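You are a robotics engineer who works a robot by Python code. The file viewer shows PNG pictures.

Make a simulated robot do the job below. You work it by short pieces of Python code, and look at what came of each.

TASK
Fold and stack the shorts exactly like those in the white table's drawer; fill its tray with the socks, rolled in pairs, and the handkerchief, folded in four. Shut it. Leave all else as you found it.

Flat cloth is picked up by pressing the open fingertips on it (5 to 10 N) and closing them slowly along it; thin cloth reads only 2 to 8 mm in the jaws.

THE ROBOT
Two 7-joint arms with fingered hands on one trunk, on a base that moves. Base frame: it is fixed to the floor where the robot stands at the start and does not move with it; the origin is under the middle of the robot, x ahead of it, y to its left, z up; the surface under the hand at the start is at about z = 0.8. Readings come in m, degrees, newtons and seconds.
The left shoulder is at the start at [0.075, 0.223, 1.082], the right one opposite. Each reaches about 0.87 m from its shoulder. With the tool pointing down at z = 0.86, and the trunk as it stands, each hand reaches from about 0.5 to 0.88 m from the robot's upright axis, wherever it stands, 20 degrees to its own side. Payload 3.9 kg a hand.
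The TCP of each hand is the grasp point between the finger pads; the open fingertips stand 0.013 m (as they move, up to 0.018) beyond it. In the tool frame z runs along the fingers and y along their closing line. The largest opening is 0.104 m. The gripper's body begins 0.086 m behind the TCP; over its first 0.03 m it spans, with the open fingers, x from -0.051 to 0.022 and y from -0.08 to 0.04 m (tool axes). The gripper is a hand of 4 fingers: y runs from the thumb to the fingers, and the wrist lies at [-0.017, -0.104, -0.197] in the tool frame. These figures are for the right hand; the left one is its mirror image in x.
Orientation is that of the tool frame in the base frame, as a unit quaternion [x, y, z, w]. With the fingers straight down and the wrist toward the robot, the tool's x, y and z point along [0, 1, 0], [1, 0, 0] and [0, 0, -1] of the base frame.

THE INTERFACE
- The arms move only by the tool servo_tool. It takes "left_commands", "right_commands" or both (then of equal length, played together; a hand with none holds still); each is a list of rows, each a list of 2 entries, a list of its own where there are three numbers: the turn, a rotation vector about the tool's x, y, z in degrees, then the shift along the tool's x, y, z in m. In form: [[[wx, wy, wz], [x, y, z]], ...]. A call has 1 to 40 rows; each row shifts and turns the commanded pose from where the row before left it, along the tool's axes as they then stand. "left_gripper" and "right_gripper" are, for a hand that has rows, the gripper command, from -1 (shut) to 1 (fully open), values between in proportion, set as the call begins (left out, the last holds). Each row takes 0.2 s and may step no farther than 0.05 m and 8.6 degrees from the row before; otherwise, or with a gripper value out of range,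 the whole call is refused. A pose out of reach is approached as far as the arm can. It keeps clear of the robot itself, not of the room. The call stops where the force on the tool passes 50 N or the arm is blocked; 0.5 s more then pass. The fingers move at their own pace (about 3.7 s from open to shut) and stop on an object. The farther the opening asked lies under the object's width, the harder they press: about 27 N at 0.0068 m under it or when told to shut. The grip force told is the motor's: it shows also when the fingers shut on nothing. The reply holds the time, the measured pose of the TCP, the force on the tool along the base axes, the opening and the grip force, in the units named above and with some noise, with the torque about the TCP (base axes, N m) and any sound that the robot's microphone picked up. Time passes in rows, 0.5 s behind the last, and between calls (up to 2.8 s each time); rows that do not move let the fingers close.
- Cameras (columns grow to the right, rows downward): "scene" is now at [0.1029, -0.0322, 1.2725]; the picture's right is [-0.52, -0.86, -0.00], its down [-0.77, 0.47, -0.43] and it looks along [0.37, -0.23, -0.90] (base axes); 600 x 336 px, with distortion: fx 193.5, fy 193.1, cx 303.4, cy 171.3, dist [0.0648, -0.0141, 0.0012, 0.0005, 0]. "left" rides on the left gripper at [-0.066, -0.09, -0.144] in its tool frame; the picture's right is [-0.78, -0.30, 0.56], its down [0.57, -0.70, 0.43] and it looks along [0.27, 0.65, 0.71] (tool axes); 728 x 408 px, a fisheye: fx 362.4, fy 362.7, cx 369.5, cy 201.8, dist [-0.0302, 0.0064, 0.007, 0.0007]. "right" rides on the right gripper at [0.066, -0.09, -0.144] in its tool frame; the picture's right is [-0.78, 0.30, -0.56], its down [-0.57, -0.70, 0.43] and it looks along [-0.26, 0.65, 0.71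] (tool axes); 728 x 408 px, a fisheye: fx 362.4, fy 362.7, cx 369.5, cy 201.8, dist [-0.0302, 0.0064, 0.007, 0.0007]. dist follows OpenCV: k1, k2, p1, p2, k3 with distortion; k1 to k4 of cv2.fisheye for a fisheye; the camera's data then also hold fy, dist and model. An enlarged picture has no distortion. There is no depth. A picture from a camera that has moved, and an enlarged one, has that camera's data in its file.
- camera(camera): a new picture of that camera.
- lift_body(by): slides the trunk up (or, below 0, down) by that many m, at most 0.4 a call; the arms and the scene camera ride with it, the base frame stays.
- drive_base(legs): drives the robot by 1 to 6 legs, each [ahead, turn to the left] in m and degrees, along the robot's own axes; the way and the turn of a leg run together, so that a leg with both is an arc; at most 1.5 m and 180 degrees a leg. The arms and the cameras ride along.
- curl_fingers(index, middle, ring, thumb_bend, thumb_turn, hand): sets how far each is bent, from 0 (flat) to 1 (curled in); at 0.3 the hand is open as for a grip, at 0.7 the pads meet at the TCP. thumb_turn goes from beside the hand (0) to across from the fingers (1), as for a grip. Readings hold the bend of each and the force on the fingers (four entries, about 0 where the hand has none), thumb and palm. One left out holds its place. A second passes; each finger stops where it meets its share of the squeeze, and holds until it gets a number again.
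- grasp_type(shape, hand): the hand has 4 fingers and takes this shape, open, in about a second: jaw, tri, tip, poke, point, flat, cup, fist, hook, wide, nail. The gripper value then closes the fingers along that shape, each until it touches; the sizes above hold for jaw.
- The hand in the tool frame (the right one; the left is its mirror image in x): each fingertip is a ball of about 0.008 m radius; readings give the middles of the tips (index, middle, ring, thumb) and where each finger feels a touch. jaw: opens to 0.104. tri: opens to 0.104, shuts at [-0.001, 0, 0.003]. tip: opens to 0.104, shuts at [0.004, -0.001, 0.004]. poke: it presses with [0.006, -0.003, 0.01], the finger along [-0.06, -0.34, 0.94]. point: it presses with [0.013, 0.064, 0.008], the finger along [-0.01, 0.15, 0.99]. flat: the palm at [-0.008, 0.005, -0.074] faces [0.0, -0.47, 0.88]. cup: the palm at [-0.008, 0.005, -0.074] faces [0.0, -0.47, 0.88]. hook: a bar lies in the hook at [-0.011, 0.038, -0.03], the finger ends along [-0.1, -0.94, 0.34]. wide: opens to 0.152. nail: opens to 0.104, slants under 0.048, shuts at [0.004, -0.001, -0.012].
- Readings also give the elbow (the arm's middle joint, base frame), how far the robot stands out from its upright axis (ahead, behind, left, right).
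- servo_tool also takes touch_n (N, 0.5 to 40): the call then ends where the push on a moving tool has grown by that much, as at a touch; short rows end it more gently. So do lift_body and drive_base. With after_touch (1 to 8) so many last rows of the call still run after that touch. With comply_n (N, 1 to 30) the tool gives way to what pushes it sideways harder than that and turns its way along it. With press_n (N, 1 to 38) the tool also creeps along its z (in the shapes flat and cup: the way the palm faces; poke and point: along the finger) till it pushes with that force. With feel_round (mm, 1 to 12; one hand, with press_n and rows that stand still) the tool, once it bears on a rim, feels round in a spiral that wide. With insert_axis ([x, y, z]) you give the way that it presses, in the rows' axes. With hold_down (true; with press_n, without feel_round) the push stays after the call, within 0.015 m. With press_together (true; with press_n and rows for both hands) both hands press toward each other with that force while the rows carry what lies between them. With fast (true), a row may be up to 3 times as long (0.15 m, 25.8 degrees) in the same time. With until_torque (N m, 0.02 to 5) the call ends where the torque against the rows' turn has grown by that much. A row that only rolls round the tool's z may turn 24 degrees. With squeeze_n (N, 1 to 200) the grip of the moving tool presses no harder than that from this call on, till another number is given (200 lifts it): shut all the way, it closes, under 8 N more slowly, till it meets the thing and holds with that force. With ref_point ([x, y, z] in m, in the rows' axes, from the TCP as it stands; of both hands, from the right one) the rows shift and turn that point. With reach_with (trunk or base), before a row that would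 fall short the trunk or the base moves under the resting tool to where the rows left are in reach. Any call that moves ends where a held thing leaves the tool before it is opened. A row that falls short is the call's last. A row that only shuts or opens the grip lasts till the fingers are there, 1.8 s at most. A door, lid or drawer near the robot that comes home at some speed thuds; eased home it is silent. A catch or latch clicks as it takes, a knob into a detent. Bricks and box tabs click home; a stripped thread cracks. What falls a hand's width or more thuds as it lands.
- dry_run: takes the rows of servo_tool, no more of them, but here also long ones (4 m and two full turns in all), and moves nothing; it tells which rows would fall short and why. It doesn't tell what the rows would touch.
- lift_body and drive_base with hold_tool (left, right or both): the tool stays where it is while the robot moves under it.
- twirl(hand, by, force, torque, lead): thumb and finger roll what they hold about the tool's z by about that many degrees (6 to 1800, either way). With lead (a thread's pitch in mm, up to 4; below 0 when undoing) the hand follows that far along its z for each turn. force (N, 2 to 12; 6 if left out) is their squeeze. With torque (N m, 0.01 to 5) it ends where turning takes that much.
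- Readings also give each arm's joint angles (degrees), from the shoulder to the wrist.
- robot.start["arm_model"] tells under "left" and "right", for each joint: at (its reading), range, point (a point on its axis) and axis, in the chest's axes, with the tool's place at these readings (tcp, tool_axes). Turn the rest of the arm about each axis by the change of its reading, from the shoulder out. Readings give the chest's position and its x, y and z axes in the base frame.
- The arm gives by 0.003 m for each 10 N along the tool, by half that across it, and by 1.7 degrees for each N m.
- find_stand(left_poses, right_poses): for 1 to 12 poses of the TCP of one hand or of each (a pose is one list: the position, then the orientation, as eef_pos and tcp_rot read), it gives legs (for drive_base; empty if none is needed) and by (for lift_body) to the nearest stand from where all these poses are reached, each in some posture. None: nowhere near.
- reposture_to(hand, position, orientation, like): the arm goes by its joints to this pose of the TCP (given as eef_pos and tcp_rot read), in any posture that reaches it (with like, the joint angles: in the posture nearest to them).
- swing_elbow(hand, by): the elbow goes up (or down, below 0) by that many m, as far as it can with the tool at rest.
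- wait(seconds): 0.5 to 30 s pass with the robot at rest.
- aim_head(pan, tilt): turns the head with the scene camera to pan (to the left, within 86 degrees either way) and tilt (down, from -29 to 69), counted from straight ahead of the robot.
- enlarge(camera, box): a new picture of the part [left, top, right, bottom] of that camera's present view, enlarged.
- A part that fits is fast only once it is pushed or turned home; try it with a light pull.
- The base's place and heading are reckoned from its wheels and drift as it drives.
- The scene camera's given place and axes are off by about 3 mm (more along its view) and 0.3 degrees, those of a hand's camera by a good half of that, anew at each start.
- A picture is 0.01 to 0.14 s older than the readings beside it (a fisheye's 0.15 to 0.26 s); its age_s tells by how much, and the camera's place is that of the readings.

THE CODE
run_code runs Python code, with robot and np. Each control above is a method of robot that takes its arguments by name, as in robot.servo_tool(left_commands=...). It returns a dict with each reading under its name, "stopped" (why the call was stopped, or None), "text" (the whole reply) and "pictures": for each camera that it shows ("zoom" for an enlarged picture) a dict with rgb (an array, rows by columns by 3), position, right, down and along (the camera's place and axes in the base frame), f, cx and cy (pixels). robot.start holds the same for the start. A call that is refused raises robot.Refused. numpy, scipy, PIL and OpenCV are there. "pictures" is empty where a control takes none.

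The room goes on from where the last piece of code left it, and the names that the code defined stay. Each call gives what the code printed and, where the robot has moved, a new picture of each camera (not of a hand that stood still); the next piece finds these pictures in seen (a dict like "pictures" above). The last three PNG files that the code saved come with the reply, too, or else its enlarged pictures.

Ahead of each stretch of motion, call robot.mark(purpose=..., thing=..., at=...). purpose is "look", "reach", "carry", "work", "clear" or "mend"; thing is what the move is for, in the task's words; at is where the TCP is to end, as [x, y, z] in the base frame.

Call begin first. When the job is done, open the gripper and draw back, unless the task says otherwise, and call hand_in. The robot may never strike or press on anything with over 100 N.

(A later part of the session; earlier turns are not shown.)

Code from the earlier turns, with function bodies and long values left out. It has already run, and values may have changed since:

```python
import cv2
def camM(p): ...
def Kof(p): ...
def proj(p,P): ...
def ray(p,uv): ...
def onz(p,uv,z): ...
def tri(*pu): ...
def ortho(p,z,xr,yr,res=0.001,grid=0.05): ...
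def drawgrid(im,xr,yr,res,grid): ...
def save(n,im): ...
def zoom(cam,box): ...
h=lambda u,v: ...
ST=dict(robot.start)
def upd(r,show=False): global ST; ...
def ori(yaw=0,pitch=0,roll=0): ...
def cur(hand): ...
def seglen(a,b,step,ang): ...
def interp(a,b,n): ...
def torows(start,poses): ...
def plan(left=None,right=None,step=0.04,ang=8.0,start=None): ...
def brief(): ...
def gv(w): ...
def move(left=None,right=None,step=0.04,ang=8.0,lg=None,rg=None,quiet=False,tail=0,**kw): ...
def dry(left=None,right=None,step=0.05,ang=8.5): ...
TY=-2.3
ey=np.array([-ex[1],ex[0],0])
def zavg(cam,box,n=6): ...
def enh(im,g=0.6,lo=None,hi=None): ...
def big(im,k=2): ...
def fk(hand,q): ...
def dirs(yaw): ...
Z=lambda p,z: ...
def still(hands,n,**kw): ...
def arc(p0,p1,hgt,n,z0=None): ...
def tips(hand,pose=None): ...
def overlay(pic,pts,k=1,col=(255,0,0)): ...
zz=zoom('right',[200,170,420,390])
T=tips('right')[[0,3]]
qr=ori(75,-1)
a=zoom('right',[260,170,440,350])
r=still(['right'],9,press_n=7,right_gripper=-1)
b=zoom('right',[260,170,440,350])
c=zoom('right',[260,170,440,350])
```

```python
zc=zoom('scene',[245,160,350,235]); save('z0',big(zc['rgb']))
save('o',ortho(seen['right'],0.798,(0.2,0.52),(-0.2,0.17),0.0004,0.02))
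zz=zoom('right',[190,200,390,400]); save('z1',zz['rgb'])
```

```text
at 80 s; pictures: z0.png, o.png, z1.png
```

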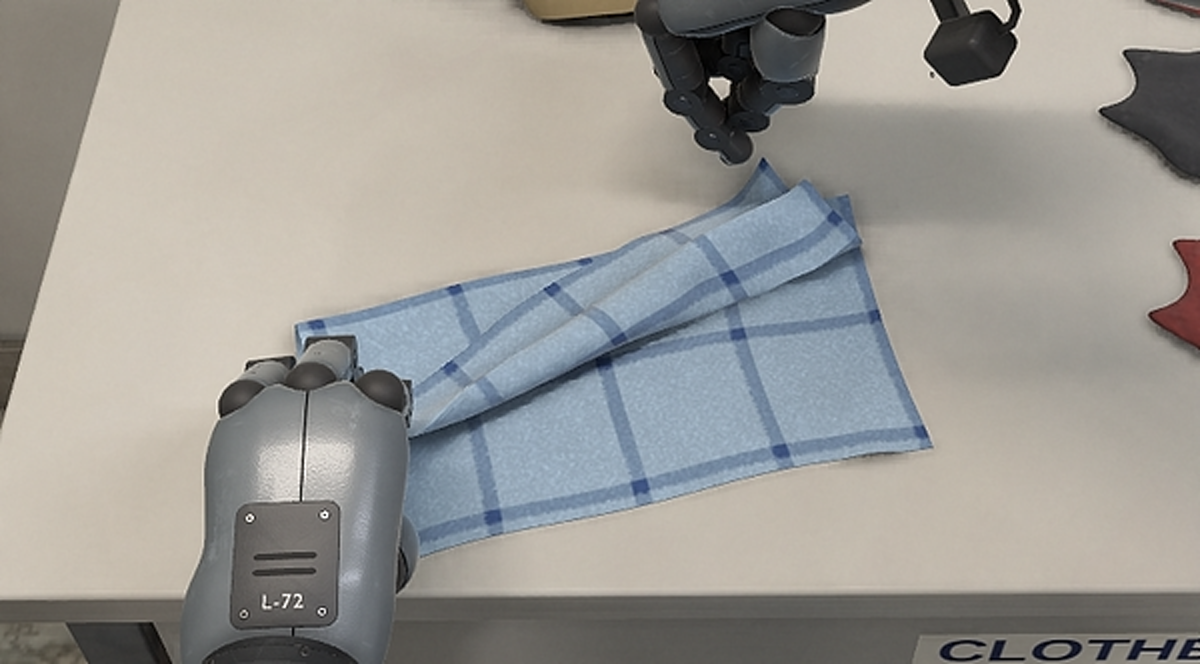

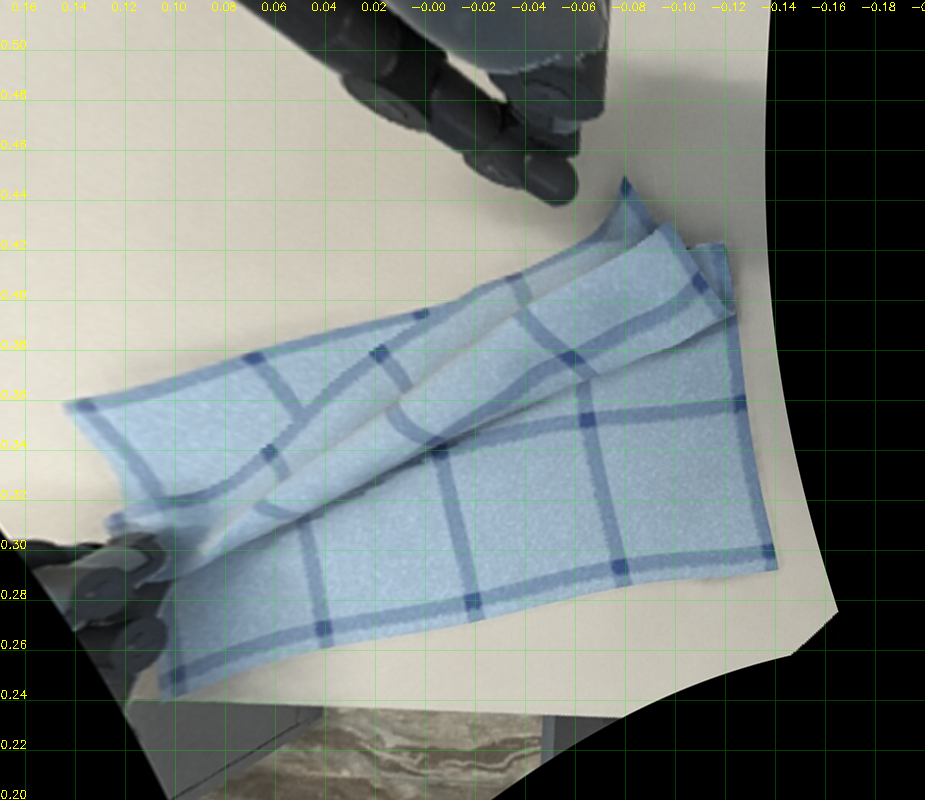

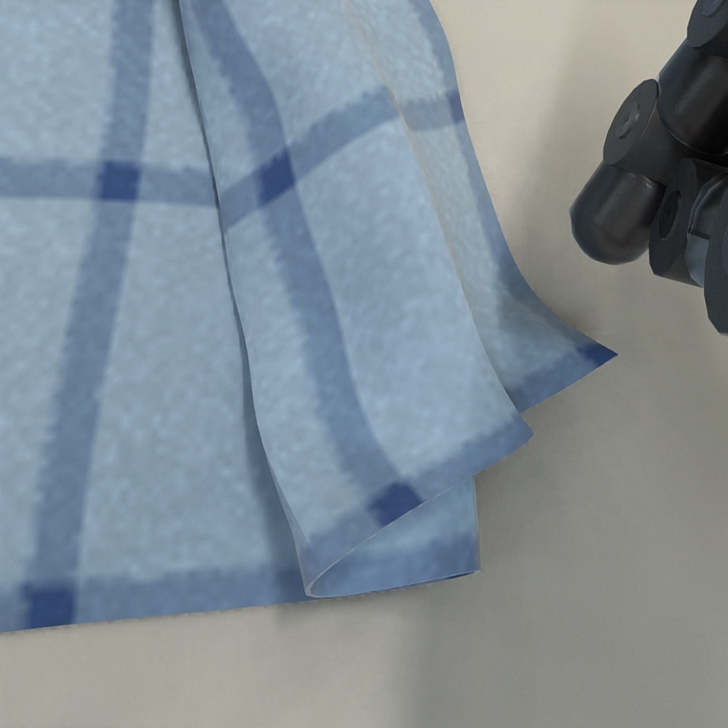

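```python
for n,a,b in [('ridge',(533,435),(805,180)),('corner',(617,354),(764,158)),('round',(308,592),(861,245)),('4th',(397,503),(834,217)),('fold',(479,571),(847,195)),('flat line',(50,605),(875,316)),('ridge2',(390,92),(697,236)),('edge2',(457,105),(668,231)),('x',(277,175),(731,277)),('flat x',(120,180),(738,334))]:
    print(n,tri((zz,a),(zc,h(*b))))
```

```text
ridge (array([ 0.4219, -0.1006,  0.8188]), [0.0001, 0.0001])
corner (array([ 0.4409, -0.084 ,  0.8129]), [0.0004, 0.0004])
round (array([ 0.3923, -0.1235,  0.8081]), [0.0004, 0.0004])
4th (array([ 0.4007, -0.1117,  0.8179]), [0.0005, 0.0005])
fold (array([ 0.4181, -0.12  ,  0.8113]), [0.0004, 0.0004])
flat line (array([ 0.359 , -0.1259,  0.8014]), [0.0003, 0.0003])
ridge2 (array([ 0.387 , -0.05  ,  0.8258]), [0.0001, 0.0001])
edge2 (array([ 0.4073, -0.0385,  0.8043]), [0.0002, 0.0002])
x (array([ 0.3741, -0.064 ,  0.8132]), [0.0001, 0.0001])
flat x (array([ 0.3524, -0.0659,  0.8014]), [0.0001, 0.0001])
at 80 s; pictures: none, as the robot has not moved
```

```python
r=upd(robot.grasp_type(shape='jaw',hand='right'))
qr=ori(35,0)
move(right=[([0.412,-0.085,0.85],qr)],rg=gv(0.03),tail=8,quiet=True)
zz=zoom('right',[230,160,450,380]); T=tips('right'); T[:,2]=0.81
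save('z0',overlay(zz,np.vstack([T,[[0.4219,-0.1006,0.8188],[0.4409,-0.084,0.8129]]]))); brief()
```

```text
>> ['left_mean force: [-0.19, 0.04, -0.01]', 'right_mean force: [-0.1, -0.26, 0.41]', "right joints allow a turn about the tool's z of: [160.0, -100.0]"]
left [0.2931 0.0811 0.8237] F [-0.2, -0.1, -0.1] w 0.0 gf 27.2 elb [-0.1819, 0.312, 0.9361] q [-18.0, 23.0, -38.5, 104.9, -86.7, -39.4, 101.0]
right [ 0.4124 -0.0855  0.8506] F [-0.1, -0.1, 0.4] w 0.0296 gf 0.1 elb [0.104, -0.4049, 1.1412] q [61.5, 51.4, -81.2, 100.7, 48.4, -40.0, 40.9]
t 83.6 base [-0.195, -0.0021, -2.6] chest z 1.2022
at 84 s; pictures: scene, right, z0.png
```

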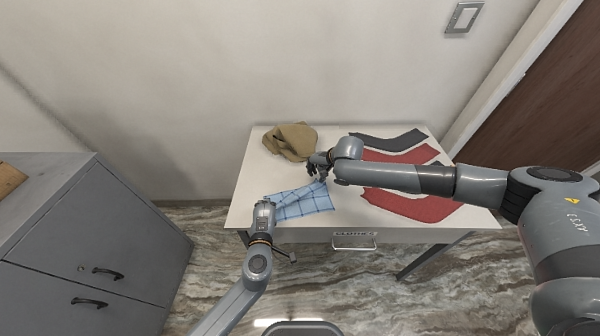

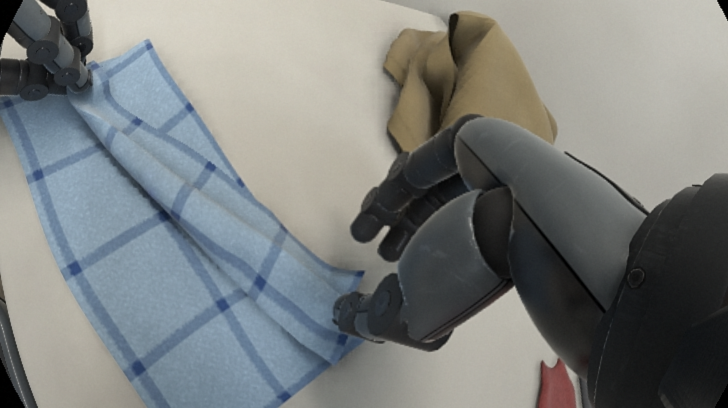

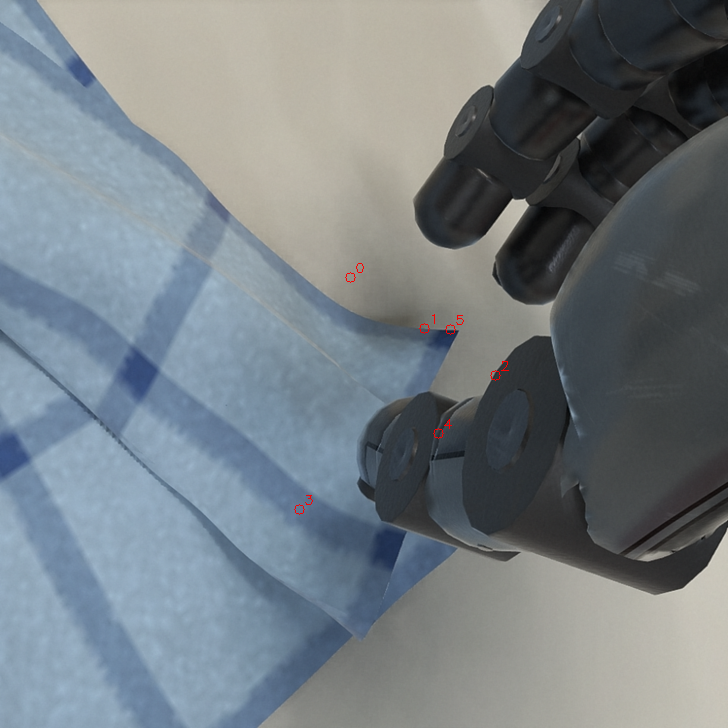

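```python
def gap(hand):
    t=np.array(ST[hand+'_fingertips']); return np.round(np.linalg.norm(t[:2]-t[3],axis=1),4)
move(right=[([0.4125,-0.0815,0.816],qr)],step=0.012,quiet=True)
a=zoom('right',[260,170,440,350]); print(ST['right_ft_force'])
r=still(['right'],4,right_gripper=-1,squeeze_n=10); brief(); print(ST['right_finger forces'],ST['right_fingertips'],gap('right'),gap('left'))
b=zoom('right',[260,170,440,350])
move(right=[([0.402,-0.088,0.85],ori(30,3))],step=0.012); print(ST['right_finger forces'],ST['right_fingertips'],gap('right'))
c=zoom('right',[260,170,440,350])
save('z0',cv2.resize(np.hstack([a['rgb'],b['rgb'],c['rgb']]),None,fx=0.7,fy=0.7,interpolation=cv2.INTER_AREA))
```

```text
>> ["right joints allow a turn about the tool's z of: [150.0, -20.0]"]
[-0.1, -0.5, 0.4]
  >> ['left_mean force: [-0.21, 0.03, 0.02]', 'right_mean force: [-0.38, -0.01, 2.07]']
left [0.2927 0.0812 0.8239] F [-0.2, -0.1, 0.0] w 0.0 gf 26.5 elb [-0.1819, 0.312, 0.9361] q [-18.0, 23.0, -38.5, 104.9, -86.7, -39.4, 101.0]
right [ 0.4123 -0.0807  0.818 ] F [-0.6, 0.3, 3.8] w 0.0 gf 9.5 elb [0.104, -0.3959, 1.1201] q [58.6, 48.0, -81.9, 96.4, 44.7, -37.8, 41.5]
t 87.1 base [-0.195, -0.0021, -2.6] chest z 1.2021
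[0.0, 0.0, 0.0, 0.1, 0.0, 0.0] [[0.0071, 0.0032, 0.0037], [-0.0109, 0.0032, 0.005], [-0.0285, -0.0004, 0.0], [-0.0006, -0.0113, 0.0053]] [0.0165 0.0178] [0.0139 0.0138]
  >> ["right joints allow a turn about the tool's z of: [150.0, -20.0]"]
left [0.2931 0.081  0.8237] F [-0.4, 0.0, 0.0] w 0.0 gf 26.5 elb [-0.1819, 0.312, 0.9361] q [-18.0, 23.0, -38.5, 105.0, -86.7, -39.4, 101.0]
right [ 0.4029 -0.0888  0.8475] F [-0.2, 0.1, -0.3] w 0.0 gf 10.2 elb [0.087, -0.4161, 1.1209] q [55.4, 52.6, -77.9, 104.1, 36.9, -41.7, 50.2]
t 88.2 base [-0.195, -0.0021, -2.6] chest z 1.2021
[0.1, 0.1, 0.1, 0.0, 0.0, 0.0] [[0.0069, 0.0022, 0.0035], [-0.0109, 0.0032, 0.005], [-0.0285, -0.0004, 0.0], [-0.0006, -0.0113, 0.0053]] [0.0155 0.0178]
at 88 s; pictures: scene, right, z0.png
```

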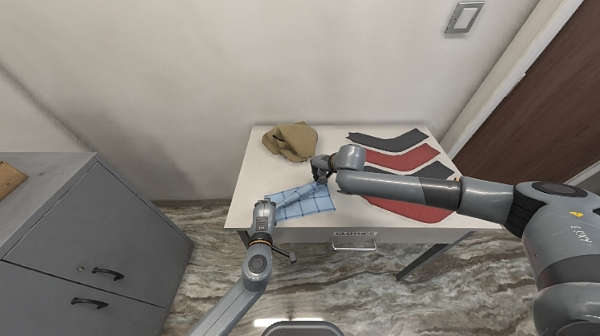

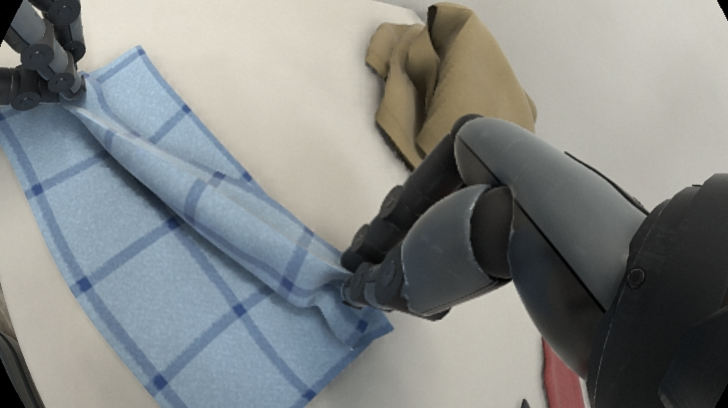

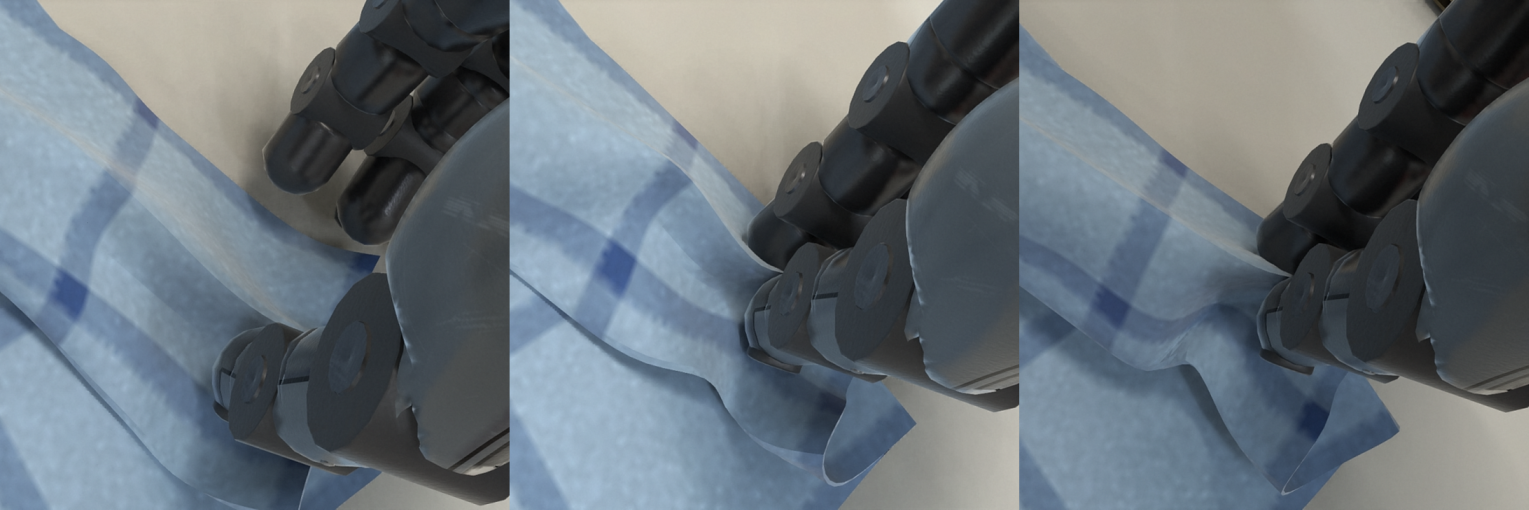

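```python
robot.mark(purpose='work',thing='handkerchief, first fold',at=[0.42,0.20,1.04])
qT=ori(TY,0)
L=[([0.31,0.09,0.90],ori(5,30)),([0.34,0.14,1.0],ori(0,12)),([0.42,0.195,1.045],qT)]
Rr=[([0.355,-0.105,0.91],ori(15,15)),([0.35,-0.062,1.0],ori(3,12)),([0.416,-0.008,1.048],qT)]
r=dry(left=L,right=Rr)
if 'every row is in reach' in r['text']:
    move(left=L,right=Rr,step=0.025); print(gap('left'),gap('right'))
    zc=zoom('scene',[200,70,380,230]); save('z0',big(zc['rgb']))
```

```text
every row is in reach
left fingertips at the last pose, as now bent (base frame): [[0.423, 0.188, 1.041], [0.422, 0.206, 1.041], [0.422, 0.224, 1.043], [0.413, 0.196, 1.042]]
right fingertips at the last pose, as now bent (base frame): [[0.418, -0.002, 1.044], [0.417, -0.019, 1.043], [0.415, -0.037, 1.048], [0.405, -0.009, 1.043]]
  >> ["left joints allow a turn about the tool's z of: [200.0, -20.0]", "right joints allow a turn about the tool's z of: [50.0, -140.0]"]
left [0.4215 0.1955 1.0432] F [0.2, -0.4, -0.1] w 0.0 gf 27.4 elb [0.0821, 0.271, 0.988] q [32.7, 17.4, -4.4, 111.8, 14.0, -104.6, 19.1]
right [ 0.4171 -0.0078  1.0476] F [-0.2, 0.2, -0.2] w 0.0 gf 9.7 elb [0.155, -0.3241, 1.1579] q [70.8, 34.9, -60.3, 103.2, 43.7, -90.3, 74.8]
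t 92.4 base [-0.195, -0.0021, -2.6] chest z 1.2021
[0.0142 0.0139] [0.0159 0.016 ]
at 93 s; pictures: scene, right, left, z0.png
```

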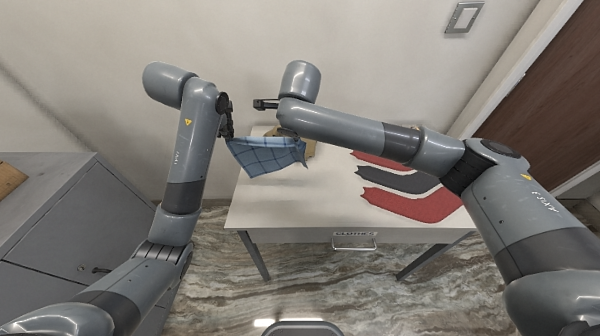

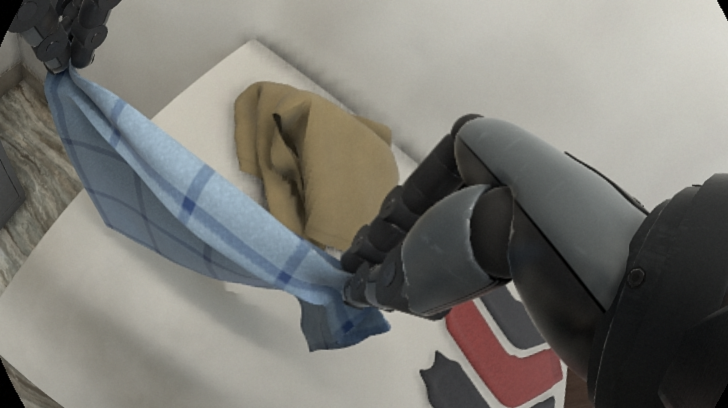

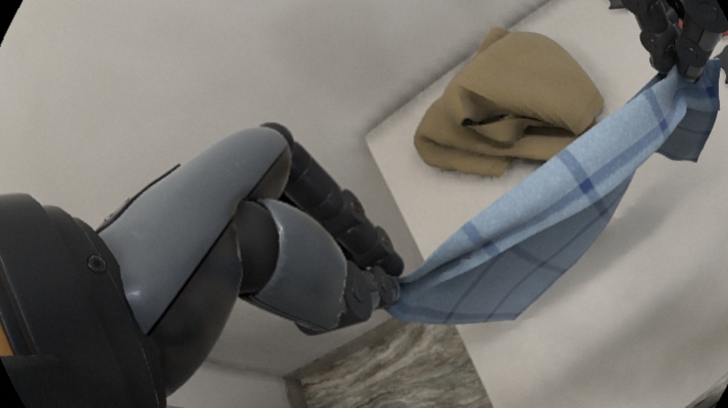

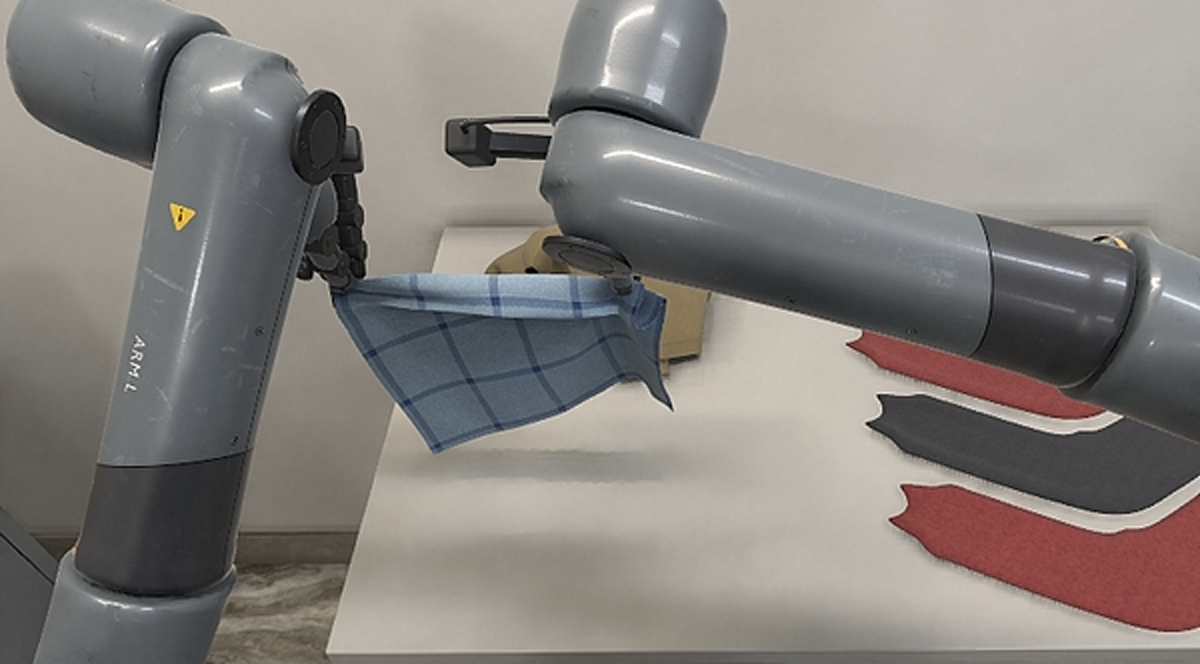

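```python
zc=zoom('scene',[215,120,325,190]); save('z0',big(zc['rgb']))
zr=zoom('right',[30,40,410,380]); save('z1',zr['rgb'])
zl=zoom('left',[370,20,728,340]); save('z2',zl['rgb'])
```

```text
at 94 s; pictures: z0.png, z1.png, z2.png
```

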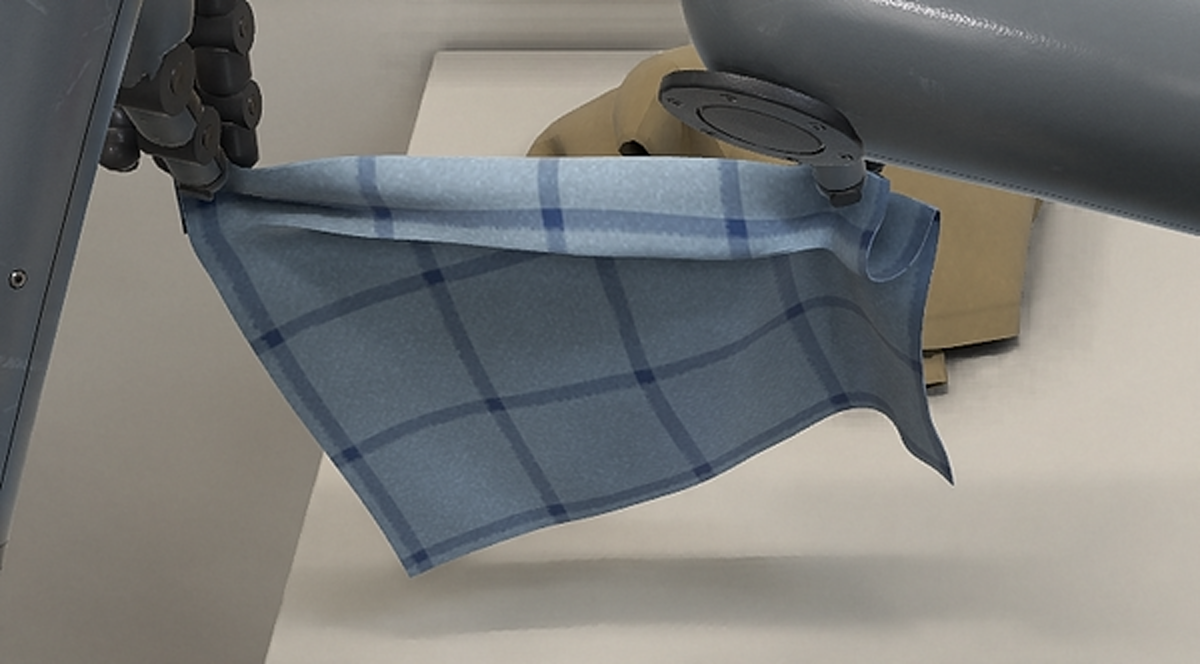

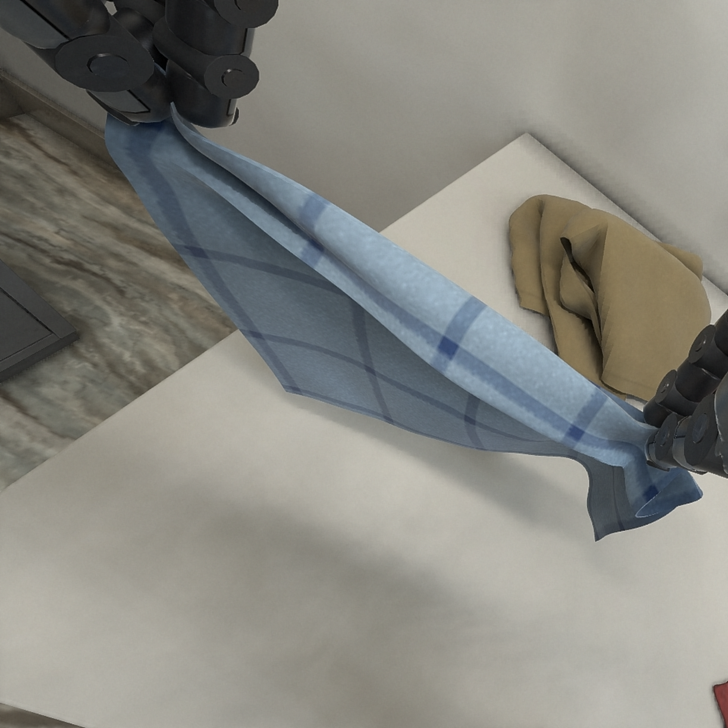

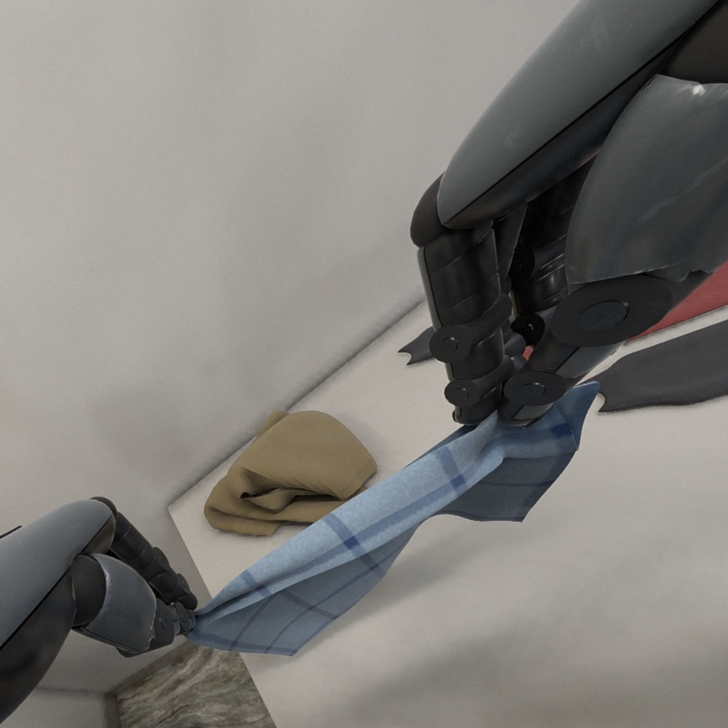

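```python
robot.mark(purpose='mend',thing='handkerchief',at=[0.47,-0.02,0.818])
def two(x,z,yl,sep=0.203,q=None,dz=0.004):
    q=q or qT; pl=np.array([x,yl,z]); return (pl,q),(pl-sep*ey+[0,0,dz],q)
W=[two(0.27,0.185,1.04),two(0.275,0.185,1.0),two(0.33,0.183,0.92),two(0.41,0.18,0.85),two(0.485,0.177,0.818,dz=0.0)]
L=[w[0] for w in W]; Rr=[w[1] for w in W]
r=dry(left=L,right=Rr)
if 'every row is in reach' in r['text']:
    move(left=L,right=Rr,step=0.025,quiet=True)
    r=still(['right'],5,right_gripper=gv(0.035))
    p,q=cur('right'); move(right=[(p+[0,0,0.035],q)],step=0.015)
    zc=zoom('scene',[225,150,335,230]); save('z0',big(zc['rgb']))
```

```text
left hand would fall short: row 12, 13, 14, 15, 16, 17, 18, 19, 20, 21, 22, 23, 24, 25, 31, 32, 33 (row 12: the arm is stretched; short by 0.015 m and 0.0 degrees; no clear posture reaches the last pose from here; with reach_with the robot looks for a place from which the rows are in reach)
right hand would fall short: row 7, 8, 9, 10, 11, 12, 13, 14, 15, 16, 17, 18, 19, 20, 21, 22, 23, 24, 25, 33 (row 7: the arm would meet the robot's body; short by 0.005 m and 0.0 degrees; no clear posture reaches the last pose from here; with reach_with the robot looks for a place from which the rows are in reach)
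left fingertips at the last pose, as now bent (base frame): [[0.482, 0.813, 0.175], [0.481, 0.831, 0.176], [0.479, 0.849, 0.178], [0.471, 0.821, 0.176]]
right fingertips at the last pose, as now bent (base frame): [[0.477, 0.622, 0.174], [0.476, 0.604, 0.173], [0.474, 0.586, 0.178], [0.464, 0.613, 0.174]]
at 94 s; pictures: scene
```

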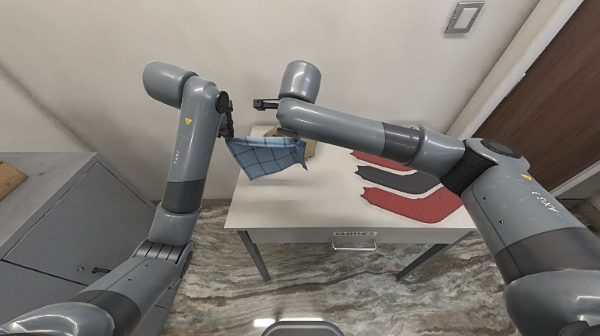

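```python
def two(x,yl,z,sep=0.203,q=None,dz=0.004):
    q=q or qT; pl=np.array([x,yl,z]); return (pl,q),(pl-sep*ey+[0,0,dz],q)
W=[two(0.28,0.185,1.035),two(0.285,0.185,1.0),two(0.335,0.183,0.92),two(0.41,0.18,0.85),two(0.485,0.177,0.818,dz=0.0)]
L=[w[0] for w in W]; Rr=[w[1] for w in W]
r=dry(left=L,right=Rr)
if 'every row is in reach' in r['text']:
    move(left=L,right=Rr,step=0.025,quiet=True)
    r=still(['right'],5,right_gripper=gv(0.035))
    p,q=cur('right'); move(right=[(p+[0,0,0.035],q)],step=0.015)
    zc=zoom('scene',[225,150,335,230]); save('z0',big(zc['rgb']))
```

```text
every row is in reach
left fingertips at the last pose, as now bent (base frame): [[0.486, 0.17, 0.815], [0.485, 0.188, 0.816], [0.484, 0.206, 0.818], [0.475, 0.178, 0.816]]
right fingertips at the last pose, as now bent (base frame): [[0.477, -0.019, 0.814], [0.476, -0.037, 0.813], [0.473, -0.055, 0.818], [0.463, -0.028, 0.815]]
  >> ["left joints allow a turn about the tool's z of: [90.0, -30.0]", "right joints allow a turn about the tool's z of: [40.0, -50.0]"]
  >> ['left_mean force: [-0.07, -0.16, -0.16]', 'right_mean force: [-0.12, -0.01, 0.56]']
  >> ["right joints allow a turn about the tool's z of: [50.0, -90.0]"]
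left [0.4834 0.1778 0.8182] F [0.0, -0.1, -0.2] w 0.0 gf 26.4 elb [0.047, 0.2819, 0.965] q [25.0, 19.3, -19.3, 83.8, 11.2, -67.0, 25.9]
right [ 0.4752 -0.0267  0.8537] F [0.0, 0.3, 0.0] w 0.0348 gf 0.2 elb [0.1412, -0.299, 1.0961] q [61.9, 27.2, -74.8, 79.4, 32.0, -65.3, 75.8]
t 102.6 base [-0.195, -0.0021, -2.6] chest z 1.2026
at 103 s; pictures: scene, right, left, z0.png
```

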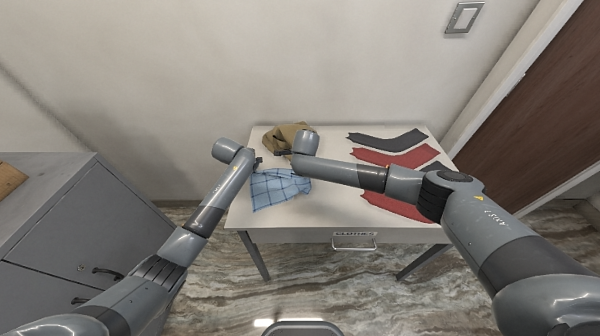

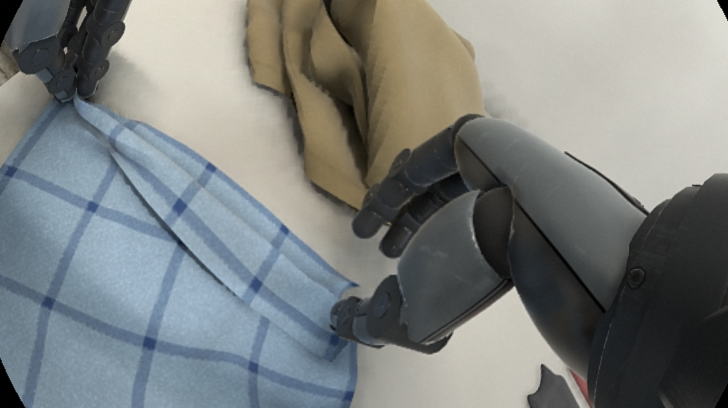

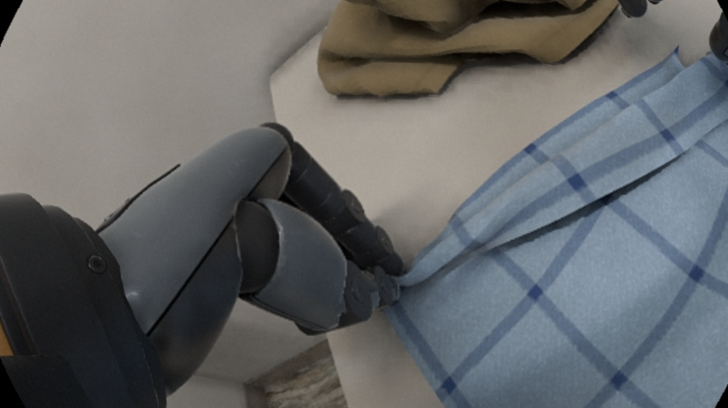

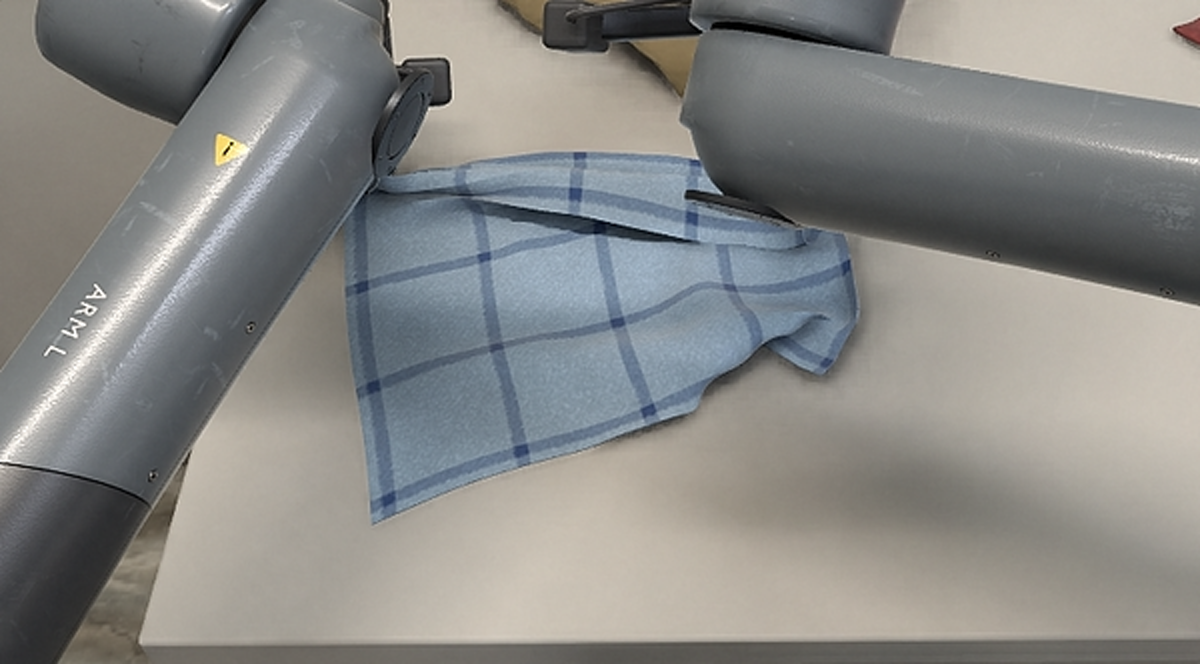

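```python
zr=zoom('right',[220,210,420,408]); save('z1',zr['rgb'])
zl=zoom('left',[590,0,728,160]); save('z2',zl['rgb'])
save('o',ortho(zc,0.8,(0.2,0.6),(-0.15,0.3),0.0005))
```

```text
at 103 s; pictures: z1.png, z2.png, o.png
```

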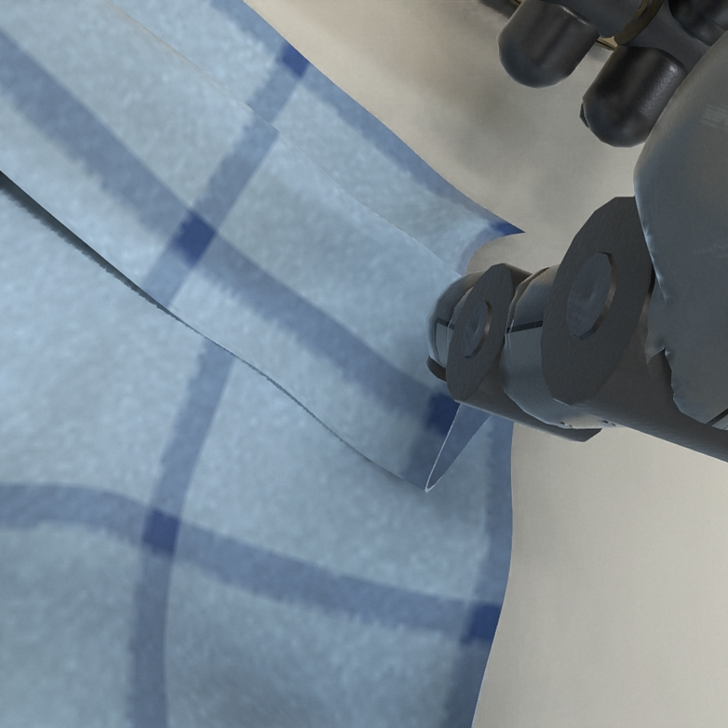

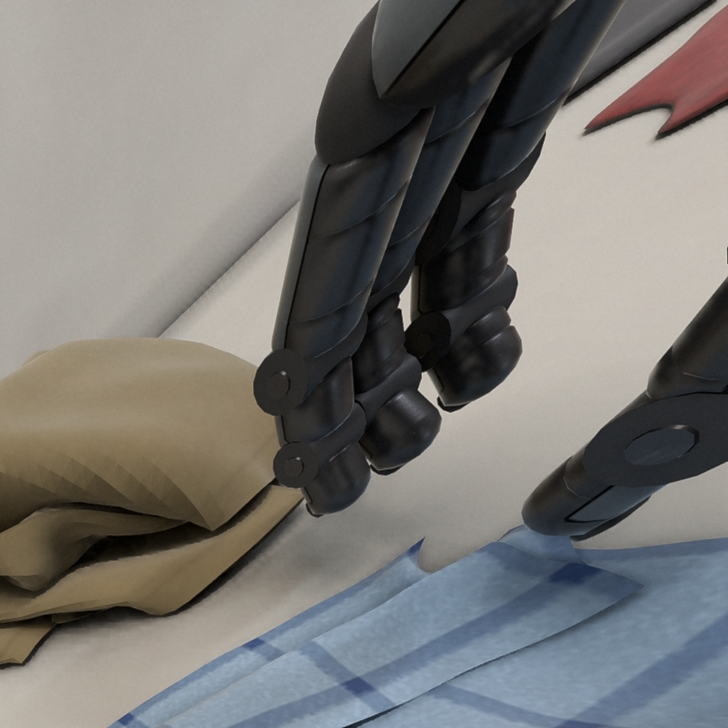

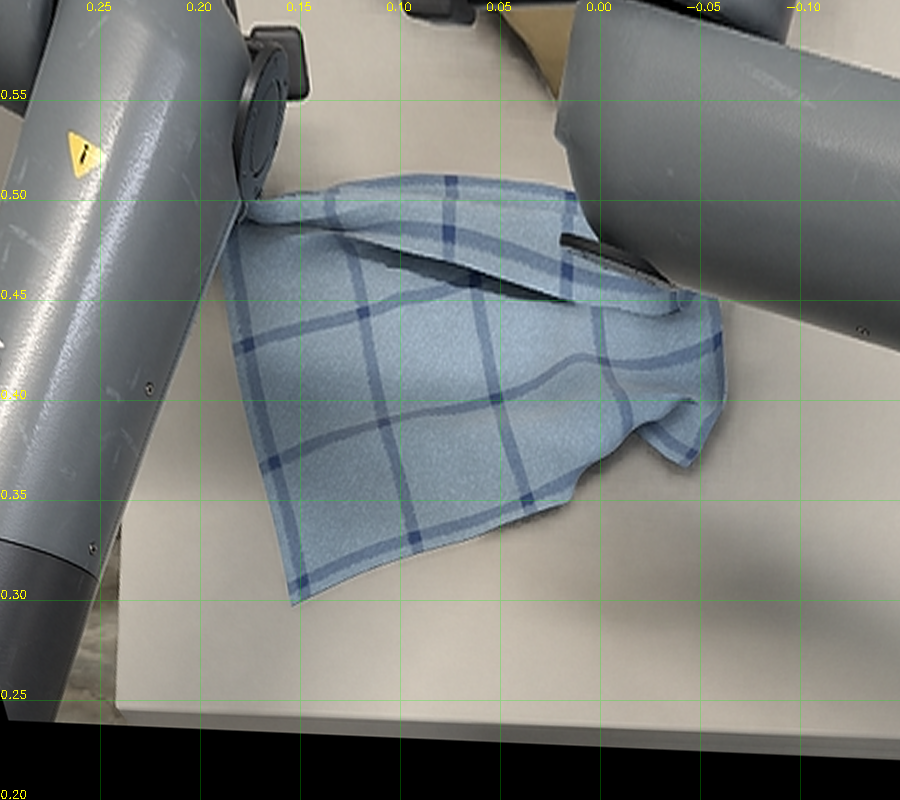

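```python
r=still(['left'],4,left_gripper=gv(0.03))
pl,ql=cur('left')
qL=ori(8,0); qR=ori(20,0)
L=[(pl+[0,0,0.035],ql),([0.339,0.134,0.845],qL)]; Rr=[(None,None),([0.403,-0.038,0.845],qR)]
r=dry(left=L,right=Rr)
if 'every row is in reach' in r['text']:
    move(left=L[:1],step=0.015,quiet=True)
    move(left=L[1:],right=Rr[1:],lg=gv(0.055),rg=gv(0.04),step=0.03)
    def landing(hand,z=0.799,box=None,extra=None):
        box=box or ([230,170,450,390] if hand=='right' else [290,170,510,390])
        zz=zoom(hand,box); T=tips(hand); T[:,2]=z
        if extra is not None: T=np.vstack([T,extra])
        return overlay(zz,T),zz
    a,za=landing('left'); b,zb=landing('right'); save('z0',np.hstack([a,b]))
```

```text
>> ['left_mean force: [-0.07, -0.03, -0.22]', 'right_mean force: [0.04, -0.04, 0.06]']
every row is in reach
left fingertips at the last pose, as now bent (base frame): [[0.363, 0.129, 0.841], [0.36, 0.149, 0.841], [0.356, 0.168, 0.844], [0.315, 0.131, 0.842]]
right fingertips at the last pose, as now bent (base frame): [[0.423, -0.021, 0.841], [0.43, -0.04, 0.841], [0.437, -0.06, 0.845], [0.377, -0.047, 0.842]]
  >> ["left joints allow a turn about the tool's z of: [100.0, -30.0]"]
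  >> ["left joints allow a turn about the tool's z of: [250.0, -40.0]", "right joints allow a turn about the tool's z of: [40.0, -110.0]"]
left [0.3392 0.1343 0.8446] F [0.0, 0.2, -0.4] w 0.0536 gf 0.2 elb [-0.062, 0.2771, 0.9229] q [3.9, 15.6, -27.1, 115.2, -8.8, -82.9, 41.7]
right [ 0.4025 -0.0379  0.8447] F [0.1, 0.0, 0.1] w 0.0389 gf 0.1 elb [0.11, -0.373, 1.1] q [56.4, 41.9, -77.1, 100.1, 32.2, -54.5, 62.6]
t 107.7 base [-0.195, -0.0021, -2.6] chest z 1.2029
at 108 s; pictures: scene, right, left, z0.png
```

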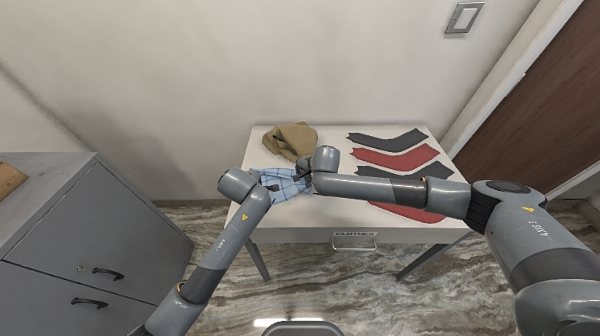

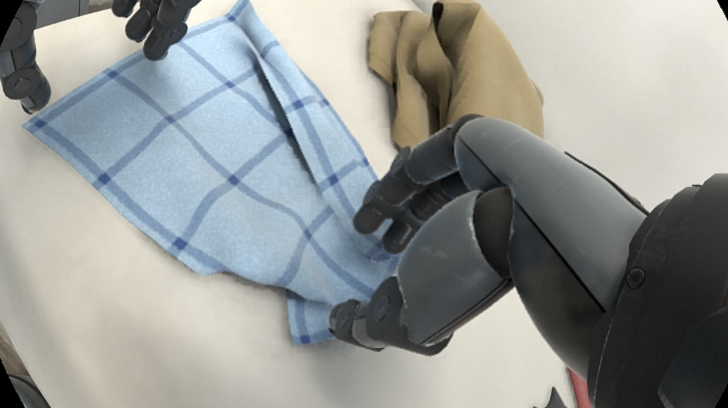

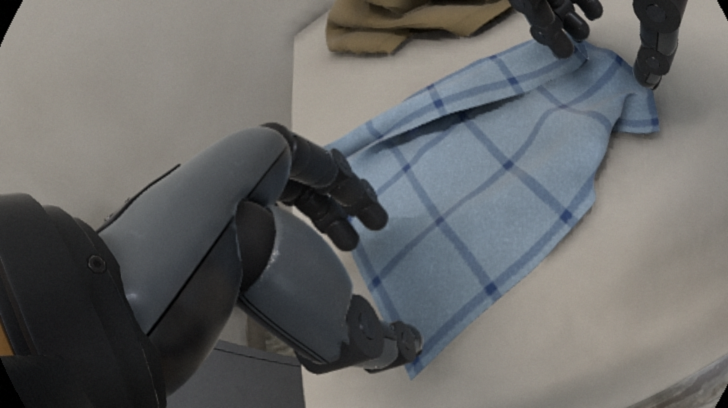

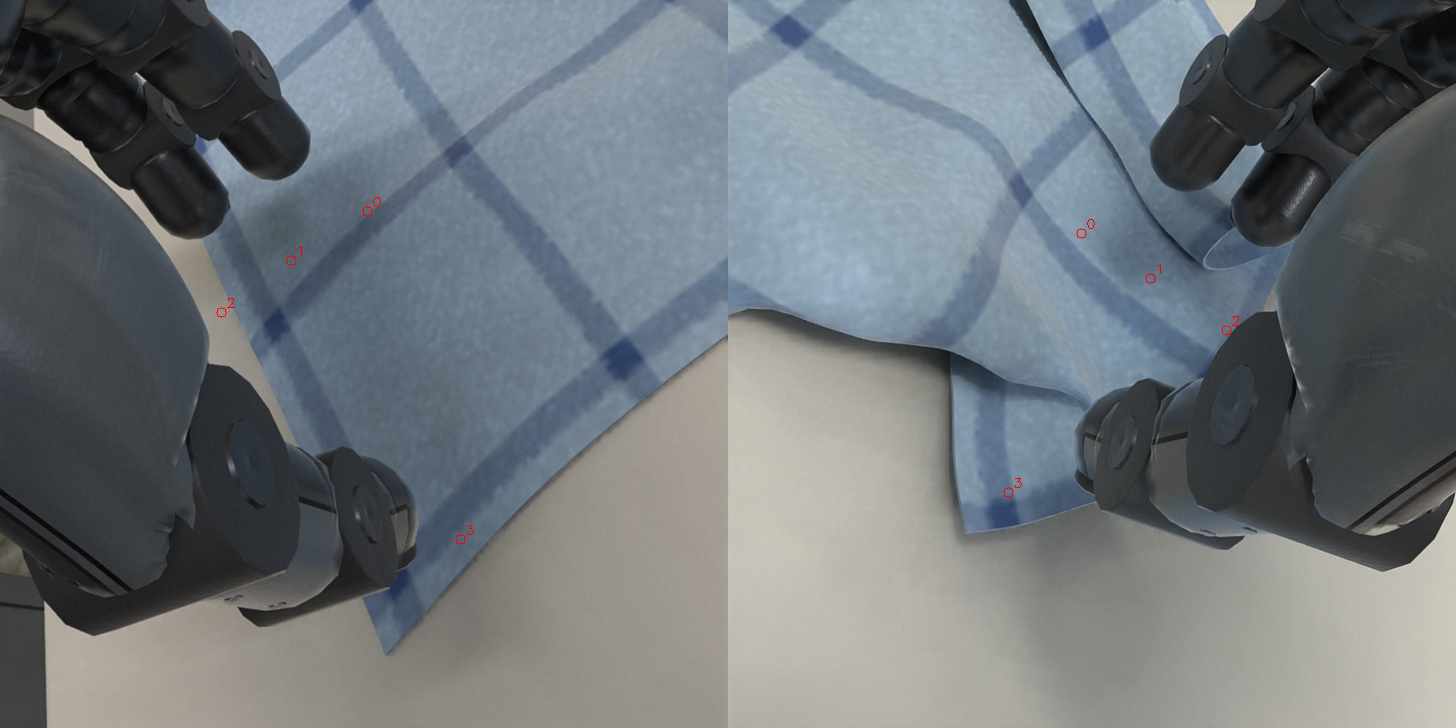

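```python
qR8=ori(15,8)
move(left=[([0.349,0.135,0.812],qL)],right=[([0.408,-0.036,0.819],qR8)],step=0.015,quiet=True)
r=still(['left','right'],5,press_n=4); brief()
pl,_=cur('left'); pr,_=cur('right')
r=move(left=[(pl,qL)],right=[(pr+[-0.014,-0.043,0],qR8)],step=0.009,press_n=4)
a,za=landing('left'); b,zb=landing('right'); save('z0',np.hstack([a,b]))
```

```text
>> ["left joints allow a turn about the tool's z of: [240.0, -30.0]", "right joints allow a turn about the tool's z of: [40.0, -50.0]"]
  >> ['left_mean force: [0.19, 0.31, 2.17]', 'left_touch: [-, -, -, [-0.0036, -0.0413, 0.0129]]', 'right_mean force: [-0.05, -0.08, 2.58]']
left [0.3483 0.135  0.8086] F [-0.1, 0.7, 5.3] w 0.0548 gf 0.0 elb [-0.0642, 0.276, 0.9231] q [3.7, 15.4, -27.4, 109.0, -9.1, -77.0, 42.7]
right [ 0.4078 -0.0359  0.8178] F [-0.1, -0.5, 3.1] w 0.04 gf 0.1 elb [0.0919, -0.3678, 1.0639] q [49.2, 38.9, -77.0, 96.7, 13.3, -52.3, 73.4]
t 110.1 base [-0.195, -0.0021, -2.6] chest z 1.2029
  >> ["left joints allow a turn about the tool's z of: [240.0, -50.0]", "right joints allow a turn about the tool's z of: [60.0, -50.0]"]
left [0.3481 0.1346 0.8091] F [0.4, -1.4, 4.0] w 0.0565 gf 0.0 elb [-0.063, 0.2749, 0.923] q [3.8, 15.3, -27.3, 109.0, -8.9, -77.3, 42.7]
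right [ 0.3943 -0.0767  0.8175] F [0.0, 3.0, 3.7] w 0.0415 gf 0.0 elb [0.07, -0.402, 1.0691] q [45.5, 46.2, -75.6, 102.5, 12.3, -50.1, 72.9]
t 111.8 base [-0.195, -0.0021, -2.6] chest z 1.2029
at 112 s; pictures: scene, right, left, z0.png
```

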